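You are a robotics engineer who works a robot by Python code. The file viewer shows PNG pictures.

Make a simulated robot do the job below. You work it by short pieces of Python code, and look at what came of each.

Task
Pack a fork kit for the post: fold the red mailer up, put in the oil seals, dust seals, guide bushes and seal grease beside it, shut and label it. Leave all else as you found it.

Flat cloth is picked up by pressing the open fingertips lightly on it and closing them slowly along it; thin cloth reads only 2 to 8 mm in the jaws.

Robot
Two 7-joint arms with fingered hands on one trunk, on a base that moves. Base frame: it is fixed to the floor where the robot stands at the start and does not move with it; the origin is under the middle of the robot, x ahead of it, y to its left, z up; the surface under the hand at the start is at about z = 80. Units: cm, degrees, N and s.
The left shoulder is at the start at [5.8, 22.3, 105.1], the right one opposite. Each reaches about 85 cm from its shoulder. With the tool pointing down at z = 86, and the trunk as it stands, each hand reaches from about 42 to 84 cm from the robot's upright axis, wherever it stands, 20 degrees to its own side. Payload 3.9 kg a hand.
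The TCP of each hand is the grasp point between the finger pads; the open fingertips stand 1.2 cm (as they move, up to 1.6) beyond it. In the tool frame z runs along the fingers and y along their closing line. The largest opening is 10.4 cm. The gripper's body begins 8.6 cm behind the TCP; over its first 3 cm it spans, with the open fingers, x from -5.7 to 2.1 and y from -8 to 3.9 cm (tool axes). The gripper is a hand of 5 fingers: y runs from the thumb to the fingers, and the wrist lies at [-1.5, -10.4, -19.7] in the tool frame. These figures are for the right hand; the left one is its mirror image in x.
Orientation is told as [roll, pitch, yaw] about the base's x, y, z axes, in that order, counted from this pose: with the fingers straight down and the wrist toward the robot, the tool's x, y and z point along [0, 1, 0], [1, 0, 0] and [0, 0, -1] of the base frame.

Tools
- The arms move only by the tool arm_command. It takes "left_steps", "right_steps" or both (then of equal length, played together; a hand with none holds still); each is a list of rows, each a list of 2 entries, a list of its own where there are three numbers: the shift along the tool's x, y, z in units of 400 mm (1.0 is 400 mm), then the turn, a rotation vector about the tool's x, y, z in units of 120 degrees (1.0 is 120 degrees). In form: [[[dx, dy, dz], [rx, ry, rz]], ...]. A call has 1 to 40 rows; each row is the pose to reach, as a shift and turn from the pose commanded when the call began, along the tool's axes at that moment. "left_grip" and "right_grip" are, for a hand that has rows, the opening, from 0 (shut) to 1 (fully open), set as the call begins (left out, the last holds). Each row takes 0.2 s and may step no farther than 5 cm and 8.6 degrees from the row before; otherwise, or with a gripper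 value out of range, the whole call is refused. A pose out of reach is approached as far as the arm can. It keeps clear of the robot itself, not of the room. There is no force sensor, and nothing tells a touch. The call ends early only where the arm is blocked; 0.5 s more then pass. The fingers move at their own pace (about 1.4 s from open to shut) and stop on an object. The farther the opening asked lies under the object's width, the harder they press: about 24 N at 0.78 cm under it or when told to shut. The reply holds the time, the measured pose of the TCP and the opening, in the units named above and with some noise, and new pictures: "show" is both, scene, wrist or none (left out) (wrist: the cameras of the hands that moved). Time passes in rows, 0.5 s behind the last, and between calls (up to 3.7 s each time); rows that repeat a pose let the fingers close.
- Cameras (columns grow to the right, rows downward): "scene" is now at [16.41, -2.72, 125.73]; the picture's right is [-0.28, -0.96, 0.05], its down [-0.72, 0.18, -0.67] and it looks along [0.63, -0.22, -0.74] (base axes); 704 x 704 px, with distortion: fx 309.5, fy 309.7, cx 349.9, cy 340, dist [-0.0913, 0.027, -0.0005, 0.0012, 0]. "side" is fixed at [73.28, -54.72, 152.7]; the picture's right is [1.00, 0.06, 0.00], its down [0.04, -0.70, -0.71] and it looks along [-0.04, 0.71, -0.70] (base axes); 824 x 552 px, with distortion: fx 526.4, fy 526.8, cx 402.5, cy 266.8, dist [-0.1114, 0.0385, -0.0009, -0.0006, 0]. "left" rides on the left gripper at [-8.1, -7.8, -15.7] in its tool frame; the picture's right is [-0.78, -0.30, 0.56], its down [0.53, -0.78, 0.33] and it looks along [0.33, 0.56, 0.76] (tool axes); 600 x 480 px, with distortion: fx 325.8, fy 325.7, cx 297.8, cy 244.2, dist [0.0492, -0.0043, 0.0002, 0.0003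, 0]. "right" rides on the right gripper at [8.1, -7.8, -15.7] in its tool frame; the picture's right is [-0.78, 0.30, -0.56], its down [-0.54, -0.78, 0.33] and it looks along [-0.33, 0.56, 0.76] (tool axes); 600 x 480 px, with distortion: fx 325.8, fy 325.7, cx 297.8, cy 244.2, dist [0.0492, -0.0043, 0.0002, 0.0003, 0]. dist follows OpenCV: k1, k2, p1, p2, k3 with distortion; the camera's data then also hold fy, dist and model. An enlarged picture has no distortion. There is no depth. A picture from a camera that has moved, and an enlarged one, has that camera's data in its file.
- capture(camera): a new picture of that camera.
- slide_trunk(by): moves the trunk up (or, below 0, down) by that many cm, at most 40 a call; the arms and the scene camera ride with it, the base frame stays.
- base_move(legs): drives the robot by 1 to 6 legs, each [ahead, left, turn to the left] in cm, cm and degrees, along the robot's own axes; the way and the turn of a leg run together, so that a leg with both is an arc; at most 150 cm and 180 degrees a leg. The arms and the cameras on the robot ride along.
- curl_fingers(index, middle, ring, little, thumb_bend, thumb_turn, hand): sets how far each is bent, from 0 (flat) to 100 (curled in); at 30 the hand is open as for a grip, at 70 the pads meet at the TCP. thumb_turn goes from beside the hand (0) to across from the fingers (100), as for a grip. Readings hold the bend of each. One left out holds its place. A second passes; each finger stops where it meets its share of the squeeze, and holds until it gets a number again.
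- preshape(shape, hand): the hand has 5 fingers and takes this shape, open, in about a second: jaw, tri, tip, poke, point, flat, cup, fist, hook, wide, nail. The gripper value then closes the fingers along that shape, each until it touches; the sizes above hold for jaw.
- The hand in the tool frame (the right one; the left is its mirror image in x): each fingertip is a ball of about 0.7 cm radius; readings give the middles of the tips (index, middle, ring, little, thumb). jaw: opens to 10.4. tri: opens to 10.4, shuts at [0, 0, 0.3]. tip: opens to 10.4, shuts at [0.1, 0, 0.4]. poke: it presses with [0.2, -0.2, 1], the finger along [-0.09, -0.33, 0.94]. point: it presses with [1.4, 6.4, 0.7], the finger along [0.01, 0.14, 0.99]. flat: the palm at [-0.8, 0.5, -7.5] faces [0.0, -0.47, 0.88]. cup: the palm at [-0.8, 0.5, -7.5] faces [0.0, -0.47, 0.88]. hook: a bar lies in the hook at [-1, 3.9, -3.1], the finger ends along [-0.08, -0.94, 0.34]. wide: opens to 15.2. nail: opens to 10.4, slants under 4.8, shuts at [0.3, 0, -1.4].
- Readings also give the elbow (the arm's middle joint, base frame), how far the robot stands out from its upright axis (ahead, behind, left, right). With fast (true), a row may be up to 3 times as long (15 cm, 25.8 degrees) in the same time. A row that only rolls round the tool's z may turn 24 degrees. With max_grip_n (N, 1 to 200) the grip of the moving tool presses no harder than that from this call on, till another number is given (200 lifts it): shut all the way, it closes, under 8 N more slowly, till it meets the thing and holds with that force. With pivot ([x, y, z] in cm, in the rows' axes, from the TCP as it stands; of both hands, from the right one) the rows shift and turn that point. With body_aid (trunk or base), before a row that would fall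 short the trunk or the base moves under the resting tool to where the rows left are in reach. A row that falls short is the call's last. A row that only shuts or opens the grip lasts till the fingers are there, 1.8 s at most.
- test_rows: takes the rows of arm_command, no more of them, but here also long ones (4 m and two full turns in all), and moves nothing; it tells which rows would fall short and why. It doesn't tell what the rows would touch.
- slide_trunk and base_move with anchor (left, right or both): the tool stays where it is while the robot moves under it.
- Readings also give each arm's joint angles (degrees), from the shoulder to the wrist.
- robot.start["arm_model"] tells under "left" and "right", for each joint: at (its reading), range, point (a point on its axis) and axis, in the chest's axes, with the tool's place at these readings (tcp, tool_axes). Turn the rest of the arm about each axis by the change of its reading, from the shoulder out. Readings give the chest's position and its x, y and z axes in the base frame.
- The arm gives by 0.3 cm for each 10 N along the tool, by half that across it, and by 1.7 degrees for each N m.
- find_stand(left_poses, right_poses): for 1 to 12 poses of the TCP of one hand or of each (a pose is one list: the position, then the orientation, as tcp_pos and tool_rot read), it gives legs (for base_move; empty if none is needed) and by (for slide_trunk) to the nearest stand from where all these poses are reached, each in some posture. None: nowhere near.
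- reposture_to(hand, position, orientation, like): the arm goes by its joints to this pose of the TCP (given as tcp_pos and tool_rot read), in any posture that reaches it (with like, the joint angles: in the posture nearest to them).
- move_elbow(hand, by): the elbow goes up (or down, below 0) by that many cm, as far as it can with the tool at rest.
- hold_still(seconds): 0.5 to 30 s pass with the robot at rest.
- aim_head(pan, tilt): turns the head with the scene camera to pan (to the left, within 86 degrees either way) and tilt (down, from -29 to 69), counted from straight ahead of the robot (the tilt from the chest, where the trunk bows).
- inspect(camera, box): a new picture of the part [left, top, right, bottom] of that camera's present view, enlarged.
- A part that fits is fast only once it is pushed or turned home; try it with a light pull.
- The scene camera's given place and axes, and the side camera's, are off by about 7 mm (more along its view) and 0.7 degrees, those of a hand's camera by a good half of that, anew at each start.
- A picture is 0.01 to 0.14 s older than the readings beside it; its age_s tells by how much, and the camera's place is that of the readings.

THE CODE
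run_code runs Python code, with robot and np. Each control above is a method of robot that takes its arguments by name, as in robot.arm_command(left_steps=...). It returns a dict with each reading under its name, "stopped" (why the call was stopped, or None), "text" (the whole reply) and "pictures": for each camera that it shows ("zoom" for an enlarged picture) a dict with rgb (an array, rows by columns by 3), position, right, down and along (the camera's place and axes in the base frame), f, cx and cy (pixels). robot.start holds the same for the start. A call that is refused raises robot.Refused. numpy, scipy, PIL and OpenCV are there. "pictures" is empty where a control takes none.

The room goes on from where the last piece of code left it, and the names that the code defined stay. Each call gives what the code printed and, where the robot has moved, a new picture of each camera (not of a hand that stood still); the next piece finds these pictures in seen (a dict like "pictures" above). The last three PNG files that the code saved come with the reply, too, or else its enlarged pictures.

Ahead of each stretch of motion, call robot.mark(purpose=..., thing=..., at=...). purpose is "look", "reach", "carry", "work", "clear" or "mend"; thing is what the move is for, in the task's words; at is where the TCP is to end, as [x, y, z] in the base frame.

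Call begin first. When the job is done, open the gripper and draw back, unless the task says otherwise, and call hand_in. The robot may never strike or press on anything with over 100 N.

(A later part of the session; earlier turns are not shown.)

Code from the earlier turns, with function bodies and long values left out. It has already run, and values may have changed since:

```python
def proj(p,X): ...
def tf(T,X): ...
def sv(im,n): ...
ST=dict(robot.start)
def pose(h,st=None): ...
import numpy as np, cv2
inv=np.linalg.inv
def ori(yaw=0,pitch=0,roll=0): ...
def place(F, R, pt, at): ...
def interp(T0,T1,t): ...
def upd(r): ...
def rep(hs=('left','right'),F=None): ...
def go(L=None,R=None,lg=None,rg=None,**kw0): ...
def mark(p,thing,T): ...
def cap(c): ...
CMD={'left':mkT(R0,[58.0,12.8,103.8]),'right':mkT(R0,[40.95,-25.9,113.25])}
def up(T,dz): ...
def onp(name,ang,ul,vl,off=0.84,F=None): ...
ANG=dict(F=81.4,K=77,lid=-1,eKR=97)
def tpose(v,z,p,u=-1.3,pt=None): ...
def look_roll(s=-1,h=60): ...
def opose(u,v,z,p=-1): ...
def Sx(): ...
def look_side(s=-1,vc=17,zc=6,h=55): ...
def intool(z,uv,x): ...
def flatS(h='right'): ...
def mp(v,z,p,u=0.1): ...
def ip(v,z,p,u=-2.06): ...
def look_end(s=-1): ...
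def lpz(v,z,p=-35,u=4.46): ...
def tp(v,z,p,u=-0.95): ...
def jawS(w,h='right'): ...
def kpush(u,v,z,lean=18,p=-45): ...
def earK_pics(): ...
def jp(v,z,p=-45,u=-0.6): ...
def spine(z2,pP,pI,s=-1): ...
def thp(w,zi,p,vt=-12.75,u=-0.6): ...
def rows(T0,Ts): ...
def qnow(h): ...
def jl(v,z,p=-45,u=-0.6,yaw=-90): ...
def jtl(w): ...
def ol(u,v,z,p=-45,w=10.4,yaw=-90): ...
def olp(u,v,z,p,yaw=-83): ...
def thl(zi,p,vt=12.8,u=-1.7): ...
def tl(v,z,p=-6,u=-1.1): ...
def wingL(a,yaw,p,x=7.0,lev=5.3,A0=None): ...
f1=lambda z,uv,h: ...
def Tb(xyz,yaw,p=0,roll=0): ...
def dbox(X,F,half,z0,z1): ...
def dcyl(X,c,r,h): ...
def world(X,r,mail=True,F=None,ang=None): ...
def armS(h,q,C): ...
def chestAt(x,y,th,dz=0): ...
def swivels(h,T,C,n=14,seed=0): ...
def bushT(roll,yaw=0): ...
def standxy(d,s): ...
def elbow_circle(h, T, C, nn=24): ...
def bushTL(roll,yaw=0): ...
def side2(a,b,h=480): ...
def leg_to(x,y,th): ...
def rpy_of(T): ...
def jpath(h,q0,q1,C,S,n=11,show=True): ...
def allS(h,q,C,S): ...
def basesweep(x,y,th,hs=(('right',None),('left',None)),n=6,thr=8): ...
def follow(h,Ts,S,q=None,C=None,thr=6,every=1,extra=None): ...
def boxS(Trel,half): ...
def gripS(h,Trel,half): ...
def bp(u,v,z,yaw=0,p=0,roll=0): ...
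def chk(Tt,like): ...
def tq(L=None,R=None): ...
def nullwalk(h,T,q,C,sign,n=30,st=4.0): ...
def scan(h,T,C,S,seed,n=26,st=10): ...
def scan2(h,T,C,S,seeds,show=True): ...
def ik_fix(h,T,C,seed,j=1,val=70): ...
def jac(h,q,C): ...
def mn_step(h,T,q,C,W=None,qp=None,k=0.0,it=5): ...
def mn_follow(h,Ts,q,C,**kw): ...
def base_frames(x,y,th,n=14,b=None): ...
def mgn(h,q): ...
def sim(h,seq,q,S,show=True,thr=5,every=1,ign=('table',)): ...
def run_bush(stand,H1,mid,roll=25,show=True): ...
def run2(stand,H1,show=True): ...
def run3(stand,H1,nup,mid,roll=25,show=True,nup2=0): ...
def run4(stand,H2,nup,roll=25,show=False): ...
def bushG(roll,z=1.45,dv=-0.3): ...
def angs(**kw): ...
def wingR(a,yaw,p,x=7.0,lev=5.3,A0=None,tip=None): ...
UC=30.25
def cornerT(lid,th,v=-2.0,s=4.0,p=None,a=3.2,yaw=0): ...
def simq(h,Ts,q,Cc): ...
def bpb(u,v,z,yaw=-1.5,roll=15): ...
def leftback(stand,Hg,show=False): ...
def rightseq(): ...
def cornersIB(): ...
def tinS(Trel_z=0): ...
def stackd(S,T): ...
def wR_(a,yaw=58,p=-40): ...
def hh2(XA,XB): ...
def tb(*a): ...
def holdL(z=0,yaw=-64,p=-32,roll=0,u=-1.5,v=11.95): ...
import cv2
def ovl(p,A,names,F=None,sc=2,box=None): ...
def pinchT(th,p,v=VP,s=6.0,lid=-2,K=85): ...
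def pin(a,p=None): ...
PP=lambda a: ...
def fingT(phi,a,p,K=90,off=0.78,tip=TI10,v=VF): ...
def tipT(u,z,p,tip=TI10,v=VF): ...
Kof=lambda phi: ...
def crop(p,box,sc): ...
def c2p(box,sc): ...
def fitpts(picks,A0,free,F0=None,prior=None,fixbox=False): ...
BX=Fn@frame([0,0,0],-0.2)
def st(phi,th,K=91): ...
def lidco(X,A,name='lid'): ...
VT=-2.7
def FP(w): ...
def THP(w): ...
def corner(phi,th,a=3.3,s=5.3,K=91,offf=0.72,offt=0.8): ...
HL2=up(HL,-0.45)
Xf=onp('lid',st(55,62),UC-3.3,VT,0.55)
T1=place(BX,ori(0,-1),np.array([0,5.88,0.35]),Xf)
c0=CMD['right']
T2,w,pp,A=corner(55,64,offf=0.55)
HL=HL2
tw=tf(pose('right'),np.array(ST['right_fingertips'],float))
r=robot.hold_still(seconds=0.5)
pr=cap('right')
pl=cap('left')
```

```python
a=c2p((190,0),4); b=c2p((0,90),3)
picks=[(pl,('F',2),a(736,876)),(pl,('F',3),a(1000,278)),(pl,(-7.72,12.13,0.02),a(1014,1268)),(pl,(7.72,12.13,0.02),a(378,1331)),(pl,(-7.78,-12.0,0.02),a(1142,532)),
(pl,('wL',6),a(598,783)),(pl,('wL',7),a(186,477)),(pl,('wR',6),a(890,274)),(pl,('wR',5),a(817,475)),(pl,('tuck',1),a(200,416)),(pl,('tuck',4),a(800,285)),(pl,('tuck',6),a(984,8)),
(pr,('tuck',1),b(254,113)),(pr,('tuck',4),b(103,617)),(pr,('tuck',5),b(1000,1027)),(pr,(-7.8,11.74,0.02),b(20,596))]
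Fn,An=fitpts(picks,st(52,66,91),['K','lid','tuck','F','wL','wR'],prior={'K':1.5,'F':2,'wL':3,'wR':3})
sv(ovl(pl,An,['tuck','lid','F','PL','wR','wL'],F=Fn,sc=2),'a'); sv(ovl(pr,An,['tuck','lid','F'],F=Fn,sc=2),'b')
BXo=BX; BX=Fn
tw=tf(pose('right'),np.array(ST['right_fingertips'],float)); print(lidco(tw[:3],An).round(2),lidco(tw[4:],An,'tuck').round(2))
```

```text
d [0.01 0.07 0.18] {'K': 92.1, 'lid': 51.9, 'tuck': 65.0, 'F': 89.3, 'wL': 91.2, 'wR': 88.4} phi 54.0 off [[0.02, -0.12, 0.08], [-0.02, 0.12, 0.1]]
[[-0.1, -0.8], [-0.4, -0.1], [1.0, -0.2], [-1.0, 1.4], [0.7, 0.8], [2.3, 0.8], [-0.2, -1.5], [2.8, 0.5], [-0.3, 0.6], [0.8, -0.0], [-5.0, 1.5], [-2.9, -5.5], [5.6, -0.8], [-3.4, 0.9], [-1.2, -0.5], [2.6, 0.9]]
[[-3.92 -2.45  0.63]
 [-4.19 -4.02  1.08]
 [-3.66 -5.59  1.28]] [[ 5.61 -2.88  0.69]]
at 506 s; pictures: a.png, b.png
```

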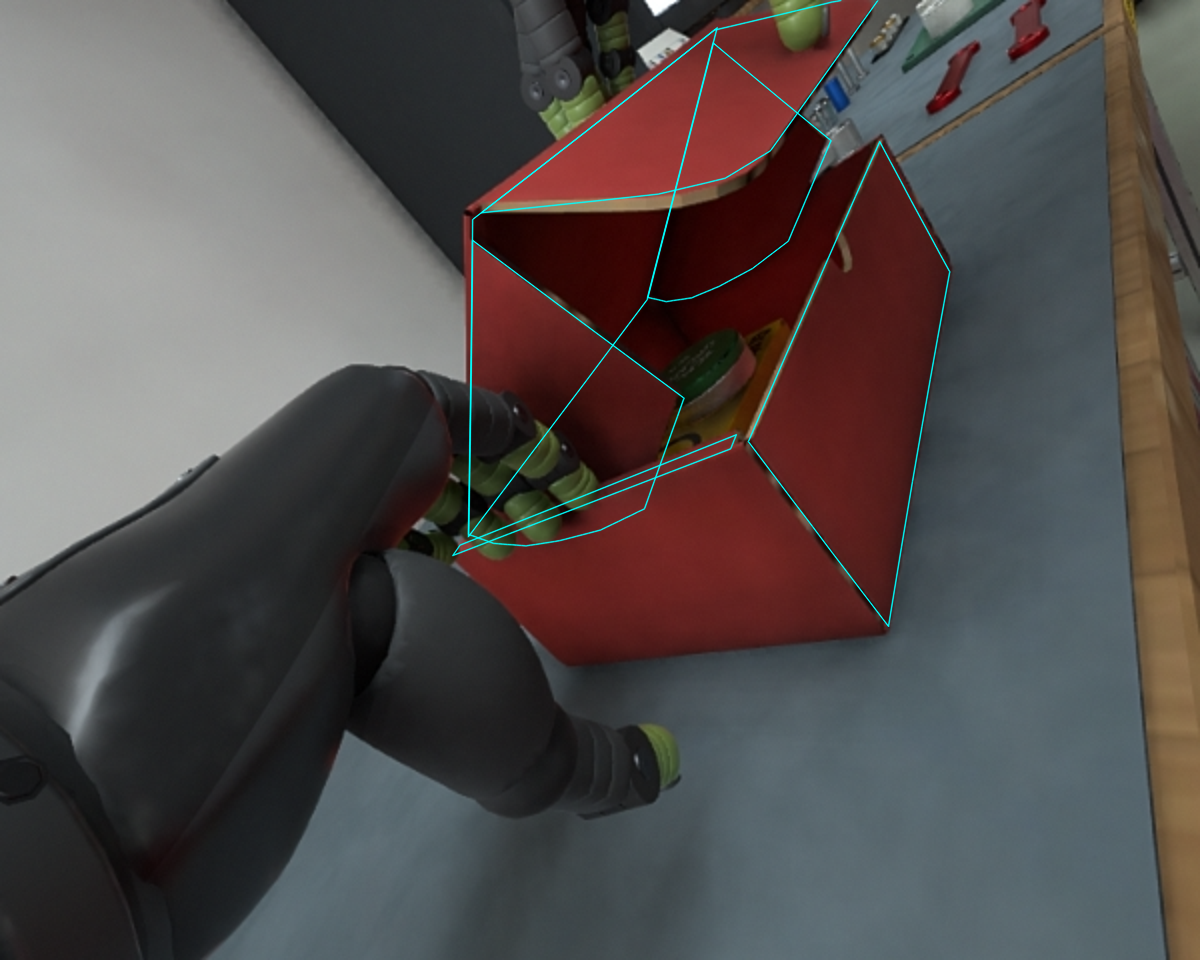

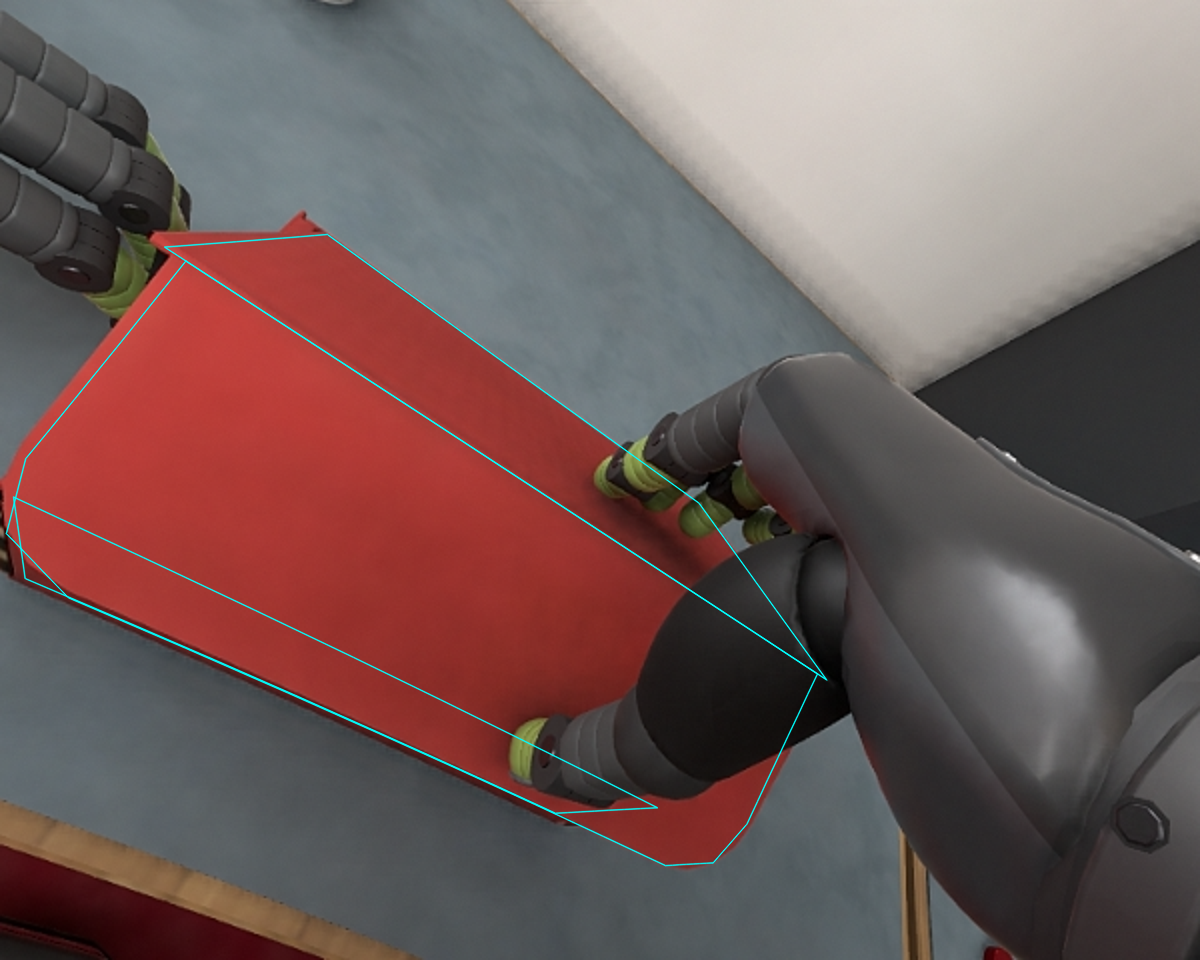

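```python
ANG.update(An)
mark('work','tuck flap of the mailer',corner(55,104,offf=0.55)[0])
r=robot.curl_fingers(index=36,middle=38,ring=38,little=39,thumb_bend=40,thumb_turn=99,hand='right'); upd(r)
print(ST['right_bend'],ST['right_fingertips'])
TI=np.array(ST['right_fingertips'][0],float); TT=np.array(ST['right_fingertips'][4],float)
from scipy.optimize import brentq
def corner2(phi,th,s=5.6,K=92,offf=0.66,offt=0.7,ti=None,tt=None):
    ti=TI if ti is None else ti; tt=TT if tt is None else tt
    A=st(phi,th,K); Xt=onp('tuck',A,UC+s,-2.85,offt)
    def f(p):
        T=place(BX,ori(0,p),tt,Xt); return lidco(tf(T,ti[None]),A)[0,2]-offf
    p=brentq(f,-45,20); T=place(BX,ori(0,p),tt,Xt)
    return T,p,lidco(tf(T,ti[None]),A)[0,0],A
for th in (66,74,82,88): 
    T,p,a_,A=corner2(54,th); print(th,round(p,1),round(a_,1),tf(inv(BX),T[:3,3]).round(2))
print(tf(inv(BX),pose('right')[:3,3]).round(2),tf(inv(BX),CMD['right'][:3,3]).round(2))
```

```text
[31.0, 38.0, 38.0, 39.0, 37.0, 99.0] [[0.63, 5.79, 0.28], [-1.08, 4.86, 0.34], [-2.69, 4.94, -0.09], [-4.3, 4.89, -1.62], [-0.15, -4.41, 0.35]]
66 2.9 -5.5 [-5.4  -2.7  14.56]
74 0.3 -5.9 [-5.06 -2.7  14.04]
82 -1.7 -6.5 [-4.63 -2.7  13.52]
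88 -2.7 -7.0 [-4.25 -2.7  13.14]
[-5.64 -2.9  15.42] [-5.56 -2.76 15.17]
at 507 s; pictures: scene, side
```

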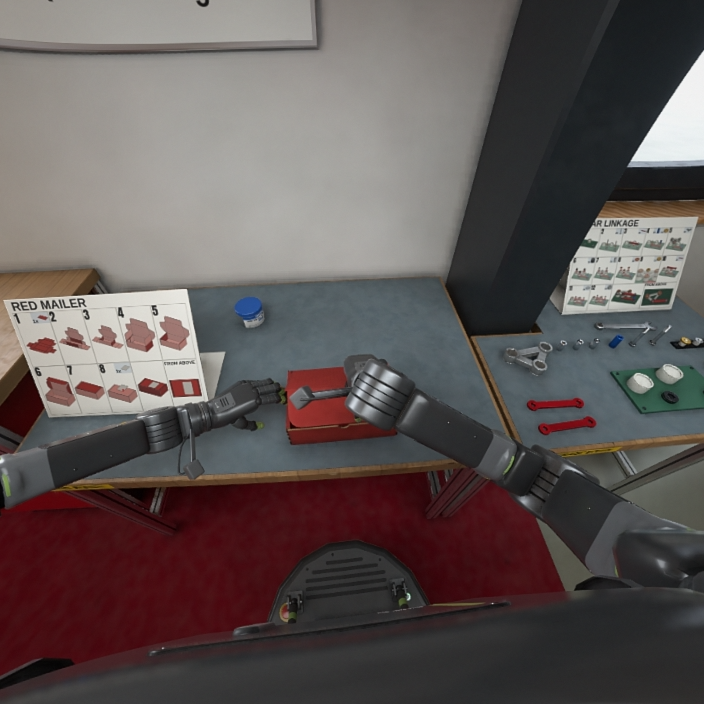

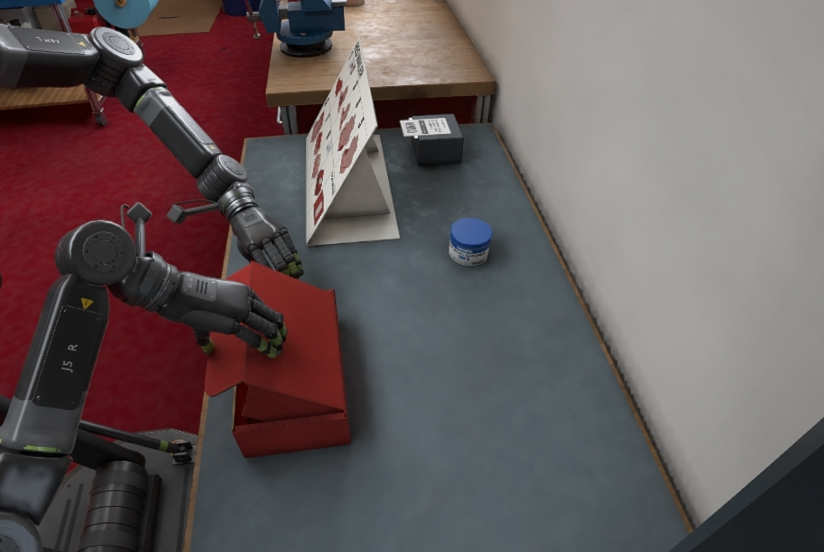

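```python
pr=cap('right'); pl=cap('left')
im=crop(pr,(200,150,420,440),4)
for t_ in tf(pose('right'),np.array(ST['right_fingertips'],float)):
    uv=(proj(pr,t_)[0]-[200,150]+0.5)*4; cv2.circle(im,(int(uv[0]),int(uv[1])),4,(0,0,255),-1)
sv(im,'a'); sv(ovl(pl,ANG,['tuck','lid','F','wL'],sc=2),'b')
print(r['text'][-400:])
```

```text
.15, -4.41, 0.35]]
right_joint angles: [30.0, 19.4, -53.5, 121.9, 2.4, -100.0, 56.3]
right_elbow: [32.91, -42.89, 100.64]
trunk travel left (down, up): [-38.5, 0.6]
robot x, y, heading: [8.5, -16.16, 13.3]
stands out: [49.2, 30.6, 54.7, 38.8]
chest position: [5.32, -16.76, 127.6]
chest axes: [[0.9724, 0.2332, 0.0001], [-0.2332, 0.9724, -0.0009], [-0.0003, 0.0009, 1.0]]
head pan, tilt: [-6.1, 47.9]
at 507 s; pictures: a.png, b.png
```

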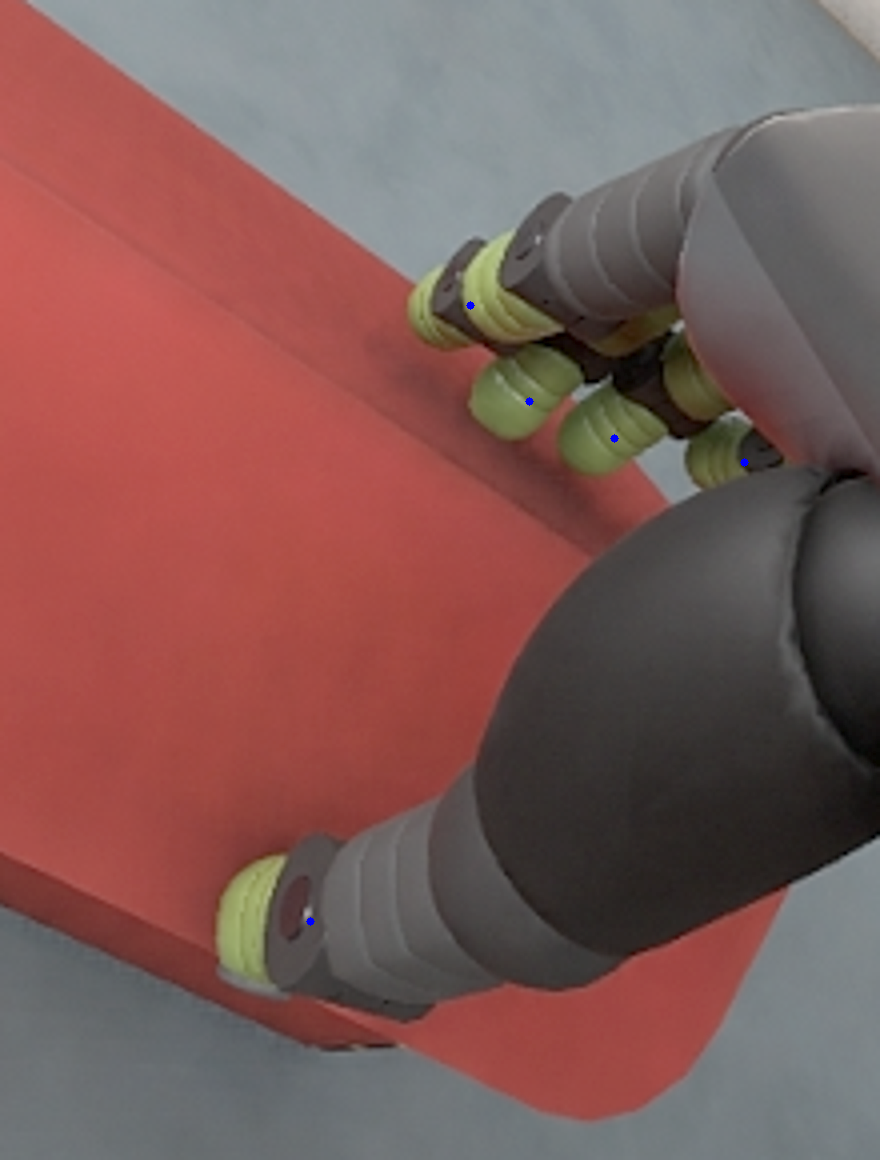

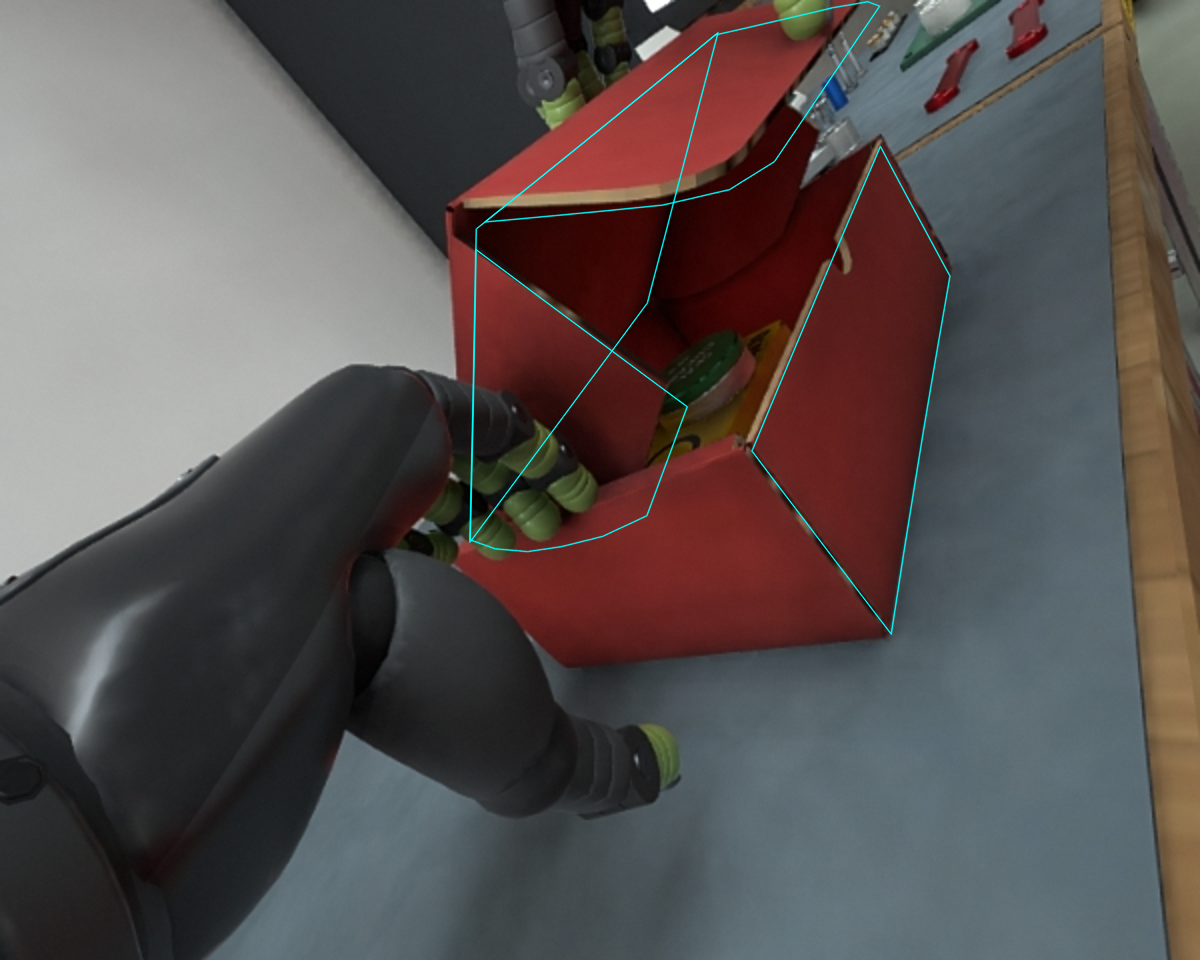

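```python
TI=np.array(ST['right_fingertips'][1],float); TT=np.array(ST['right_fingertips'][4],float)
rows_=[]
for phi,th in [(53,68),(53.5,75),(54,82),(54,88)]:
    T,p,a_,A=corner2(phi,th,s=5.75); rows_.append(up(T,-0.08)); print(th,round(p,1),round(a_,1),tf(inv(BX),T[:3,3]).round(2))
r=go([HL]*len(rows_),rows_); rep(); print(ST['right_bend'])
pr=cap('right'); pl=cap('left')
sv(ovl(pl,A,['tuck','lid','F','PL','wR','wL'],sc=2),'a'); sv(ovl(pr,A,['tuck','lid','F'],sc=2),'b')
tw=tf(pose('right'),np.array(ST['right_fingertips'],float)); print(lidco(tw[:3],A).round(2),lidco(tw[4:],A,'tuck').round(2))
```

```text
68 -2.3 -4.3 [-5.37 -2.7  14.99]
75 -5.4 -4.7 [-5.13 -2.7  14.44]
82 -8.0 -5.1 [-4.82 -2.7  13.89]
88 -9.2 -5.6 [-4.44 -2.7  13.52]
left tcp [47.2   6.3  86.59] box [-2.78 15.06  6.56] rpy [  0.4  -33.5  -62.78] dev [-0.06 -0.31  1.04] 1.5 deg open 7.08 jaw
   q [49.5, 54.6, -91.2, 92.3, 8.5, 19.1, 46.1] tips(box) [[-1.65, 11.43, 8.4], [-0.16, 12.25, 8.55], [1.3, 13.24, 8.92], [2.32, 14.45, 9.97], [-4.37, 18.13, 3.91]]
right tcp [ 49.65 -11.65  93.7 ] box [-4.65 -2.96 13.67] rpy [-0.1  -8.7   0.12] dev [-0.21 -0.26  0.23] 0.5 deg open 8.85 fingers
   q [27.9, 21.1, -55.8, 120.1, -3.4, -92.8, 57.9] tips(box) [[0.54, -2.35, 14.01], [0.21, -4.03, 14.07], [0.23, -5.64, 14.51], [-0.05, -7.25, 16.02], [-9.71, -3.19, 12.6]]
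[36.0, 38.0, 38.0, 39.0, 37.0, 99.0]
[[-5.64 -2.35  0.78]
 [-5.33 -4.03  0.63]
 [-5.09 -5.64  1.  ]] [[ 6.25 -3.19  1.56]]
at 509 s; pictures: scene, right, side, a.png, b.png
```

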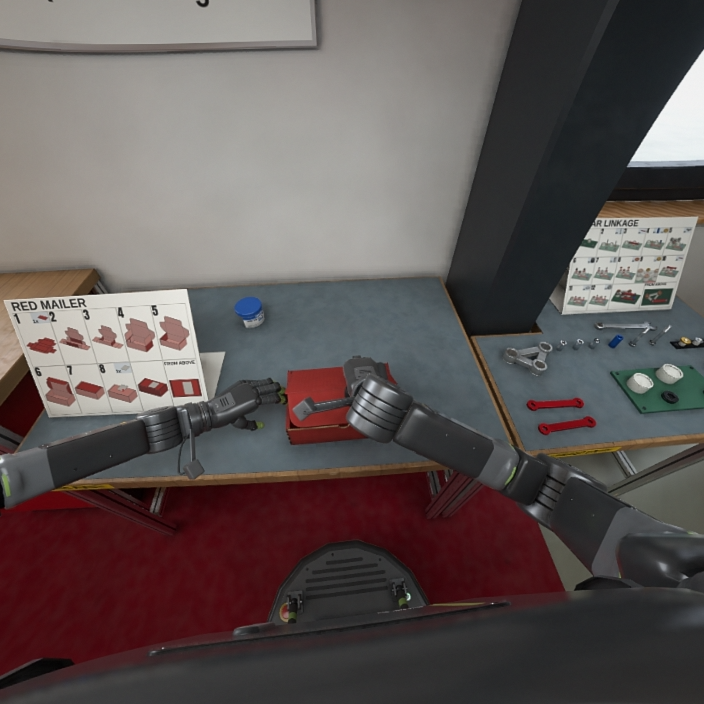

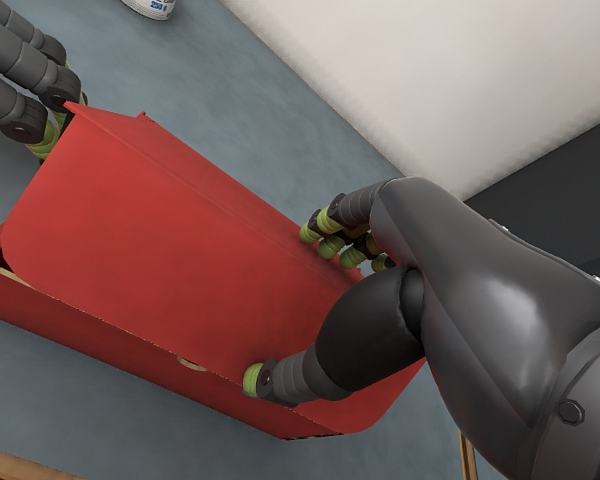

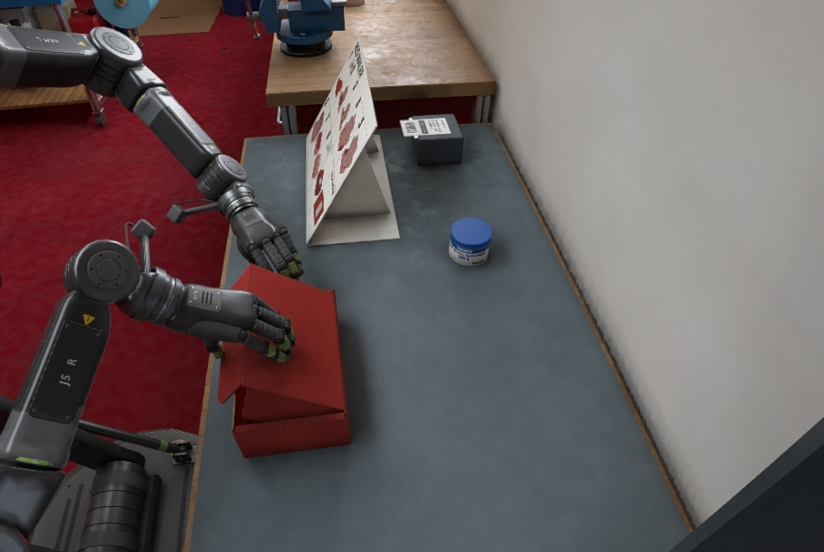

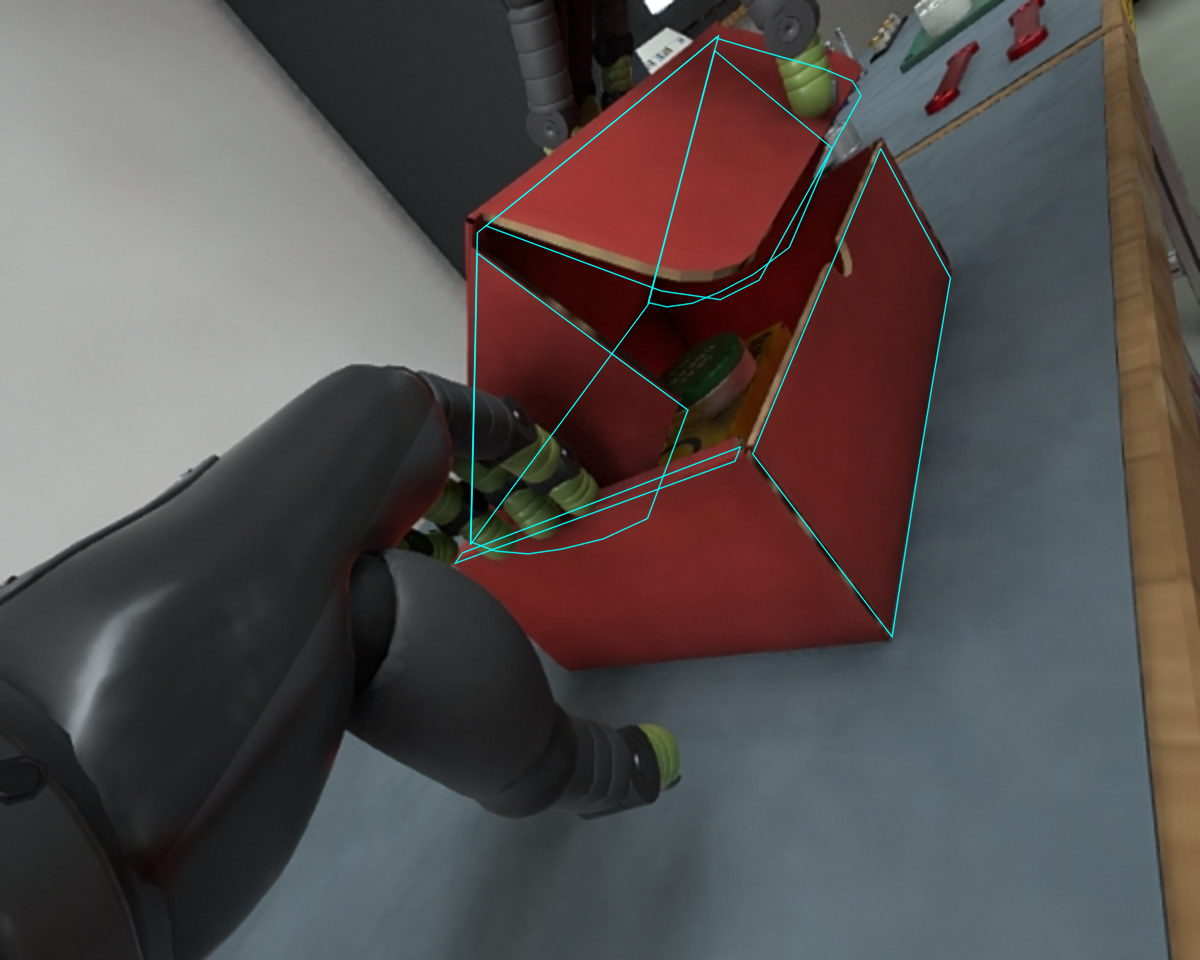

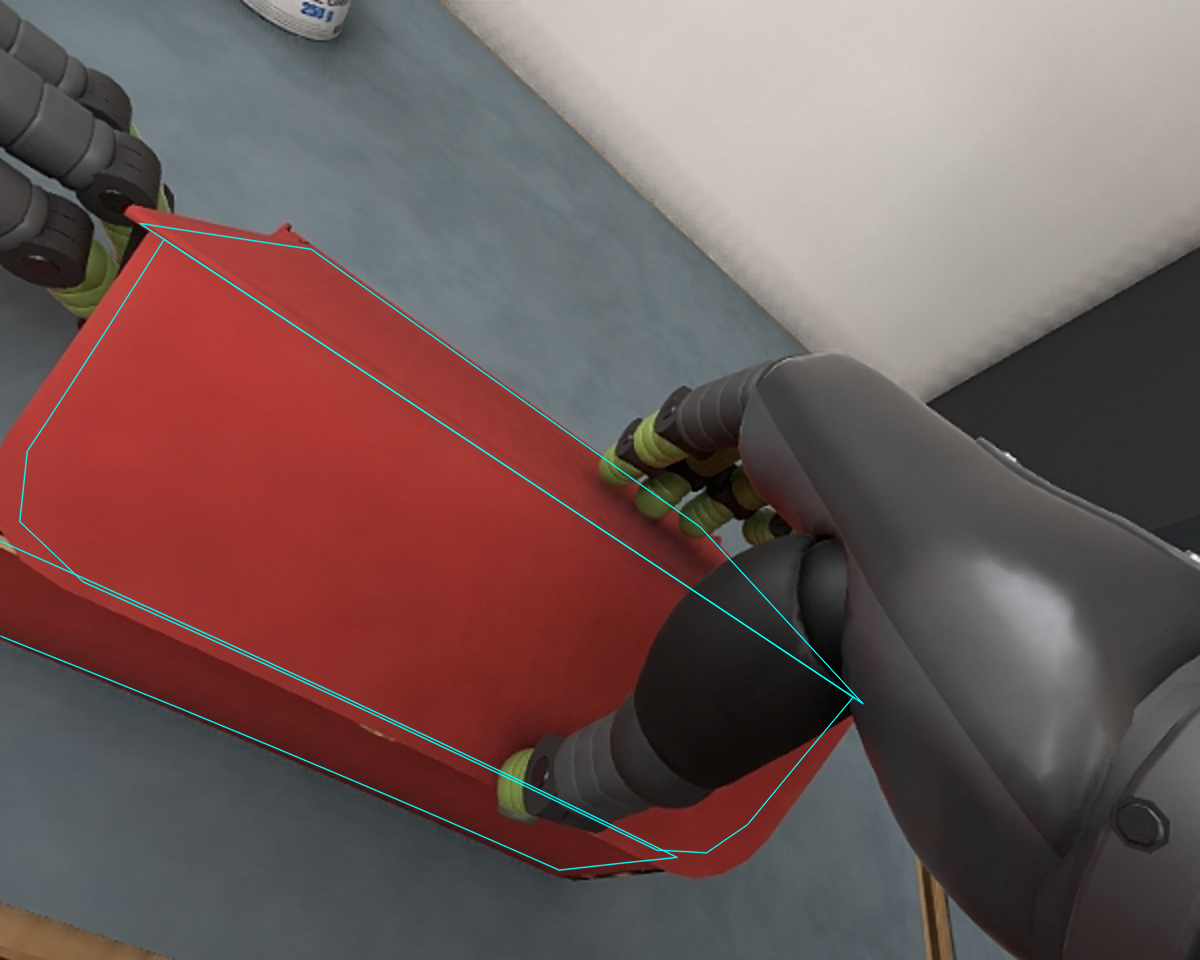

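```python
print(ST['right_fingertips'])
Tn=pose('right')
def theta_for(tt,T,phi,K=92,offt=0.7):
    X=tf(T,np.array([tt],float))
    th=brentq(lambda th: lidco(X,st(phi,th,K),'tuck')[0,2]-offt,40,140)
    A=st(phi,th,K)
    return round(th,1),round(float(lidco(X,A,'tuck')[0,0]),2),onp('tuck',A,UC+7.3,0,0.11).round(2)
for y in (-5.15,-4.5,-4,-3.5,-3,-2.6,-2.2):
    print(y,theta_for([0,y,0.4],Tn,53.5),theta_for([0,y,0.4],Tn,53.5,89))
```

```text
[[0.6, 5.18, 0.45], [-1.08, 4.86, 0.34], [-2.69, 4.94, -0.09], [-4.3, 4.89, -1.62], [-0.22, -5.17, 0.29]]
-5.15 (81.9, 6.58, array([-9.77, -0.  , 11.57])) (79.5, 6.91, array([-9.56, -0.  , 11.8 ]))
-4.5 (85.6, 6.02, array([-9.43,  0.  , 11.24])) (82.8, 6.33, array([-9.28, -0.  , 11.49]))
-4 (88.8, 5.6, array([-9.12,  0.  , 10.96])) (85.7, 5.9, array([-9.01, -0.  , 11.23]))
-3.5 (92.5, 5.19, array([-8.74,  0.  , 10.67])) (89.1, 5.48, array([-8.68, -0.  , 10.94]))
-3 (96.8, 4.8, array([-8.28, -0.  , 10.36])) (92.9, 5.08, array([-8.29, -0.  , 10.64]))
-2.6 (100.7, 4.51, array([-7.84, -0.  , 10.11])) (96.4, 4.77, array([-7.92, -0.  , 10.39]))
-2.2 (105.1, 4.23, array([-7.33, -0.  ,  9.87])) (100.3, 4.47, array([-7.48, -0.  , 10.14]))
at 509 s; pictures: none, as the robot has not moved
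```

```python
r=robot.curl_fingers(thumb_bend=55,hand='right'); upd(r); print(ST['right_bend'],ST['right_fingertips']); rep(('right',))
pr=cap('right'); pl=cap('left')
print(theta_for(ST['right_fingertips'][4],pose('right'),53.5,91))
A=st(53.5,98,91)
sv(ovl(pl,A,['tuck','lid','F','PL','wR','wL'],sc=2),'a'); sv(ovl(pr,A,['tuck','lid','F'],sc=2),'b')
```

```text
[36.0, 36.0, 38.0, 39.0, 62.0, 96.0] [[0.6, 5.18, 0.45], [-1.2, 5.03, 0.51], [-2.69, 4.94, -0.09], [-4.3, 4.89, -1.62], [0.94, -1.5, 0.17]]
right tcp [ 49.62 -11.44  93.86] box [-4.63 -2.75 13.83] rpy [-0.1  -9.4   0.32] dev [-0.19 -0.05  0.39] 0.4 deg open 5.16 fingers
   q [27.9, 21.1, -56.0, 120.3, -3.9, -92.6, 57.9] tips(box) [[0.55, -2.12, 14.23], [0.42, -3.92, 14.15], [0.25, -5.41, 14.73], [-0.05, -7.02, 16.23], [-6.08, -1.82, 13.42]]
(110.3, 3.54, array([-6.57, -0.  ,  9.64]))
at 511 s; pictures: scene, right, side, a.png, b.png
```

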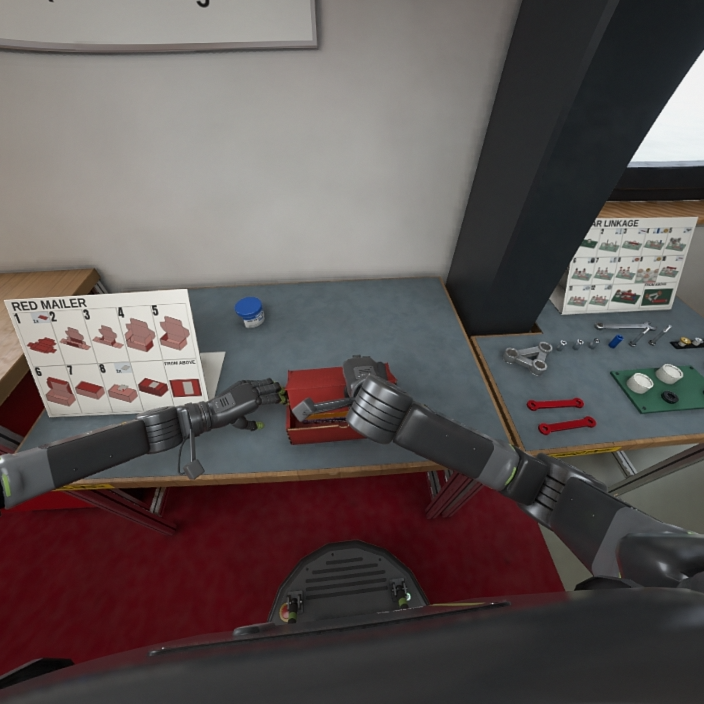

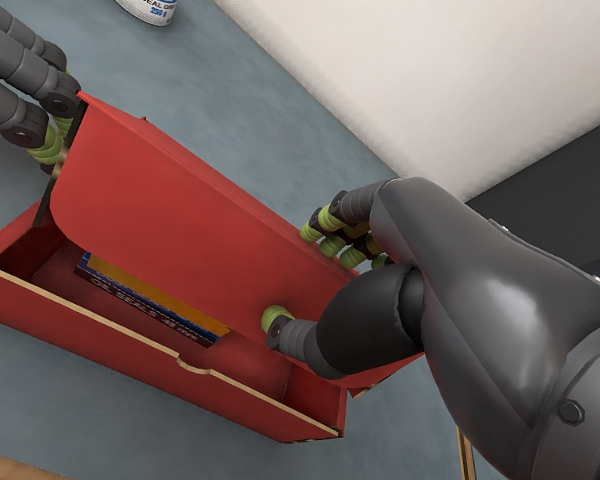

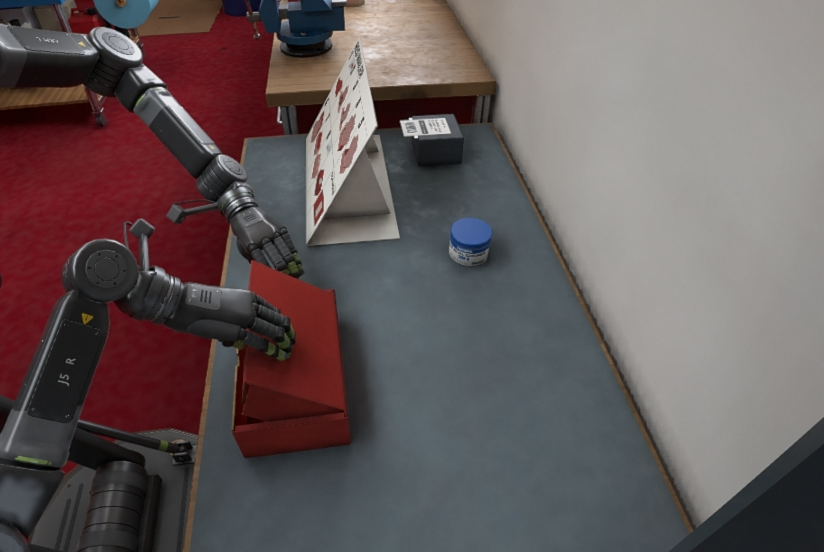

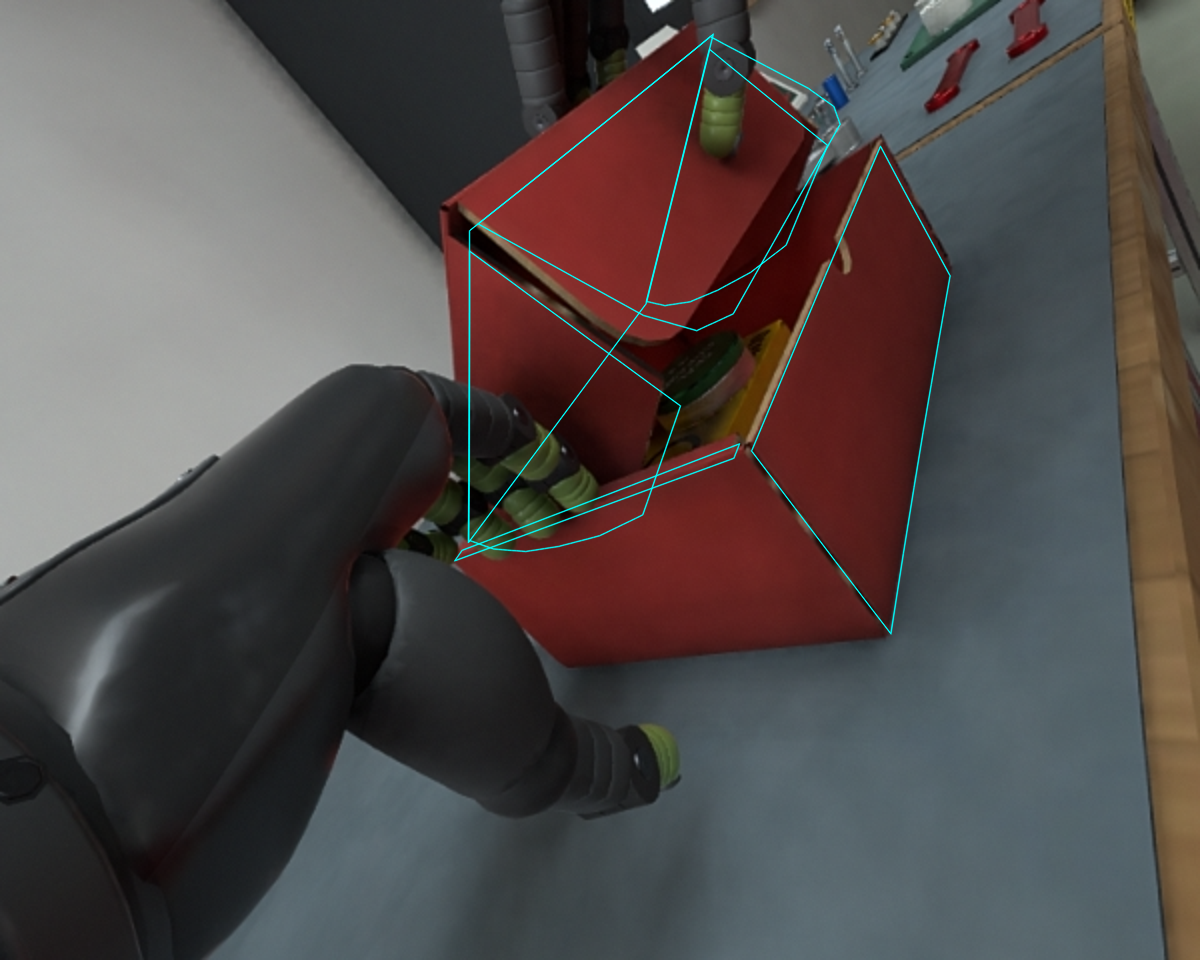

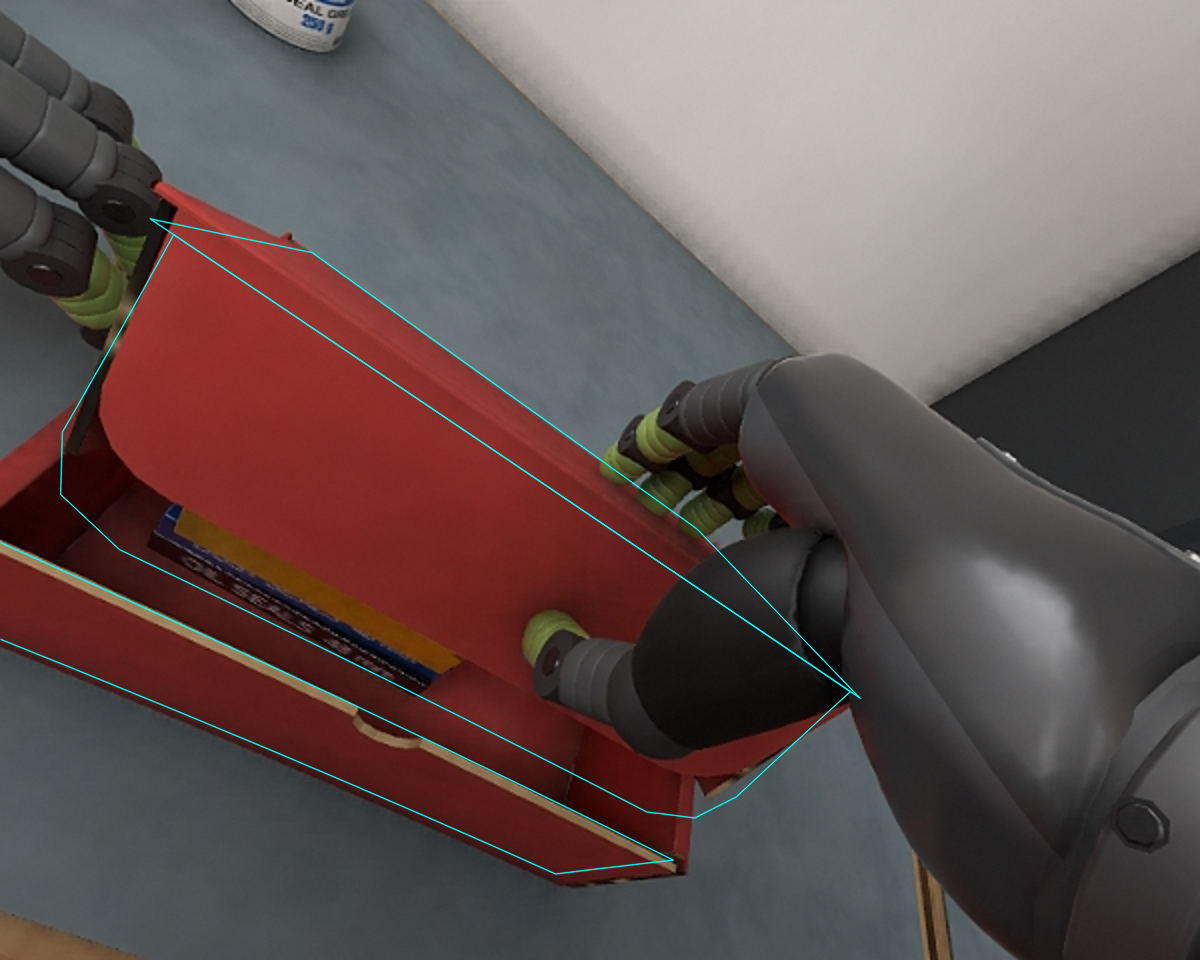

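```python
pr=cap('right'); pl=cap('left')
sv(crop(pl,(190,0,490,340),4),'a'); sv(crop(pr,(0,80,400,450),3),'b')
```

```text
at 511 s; pictures: a.png, b.png
```

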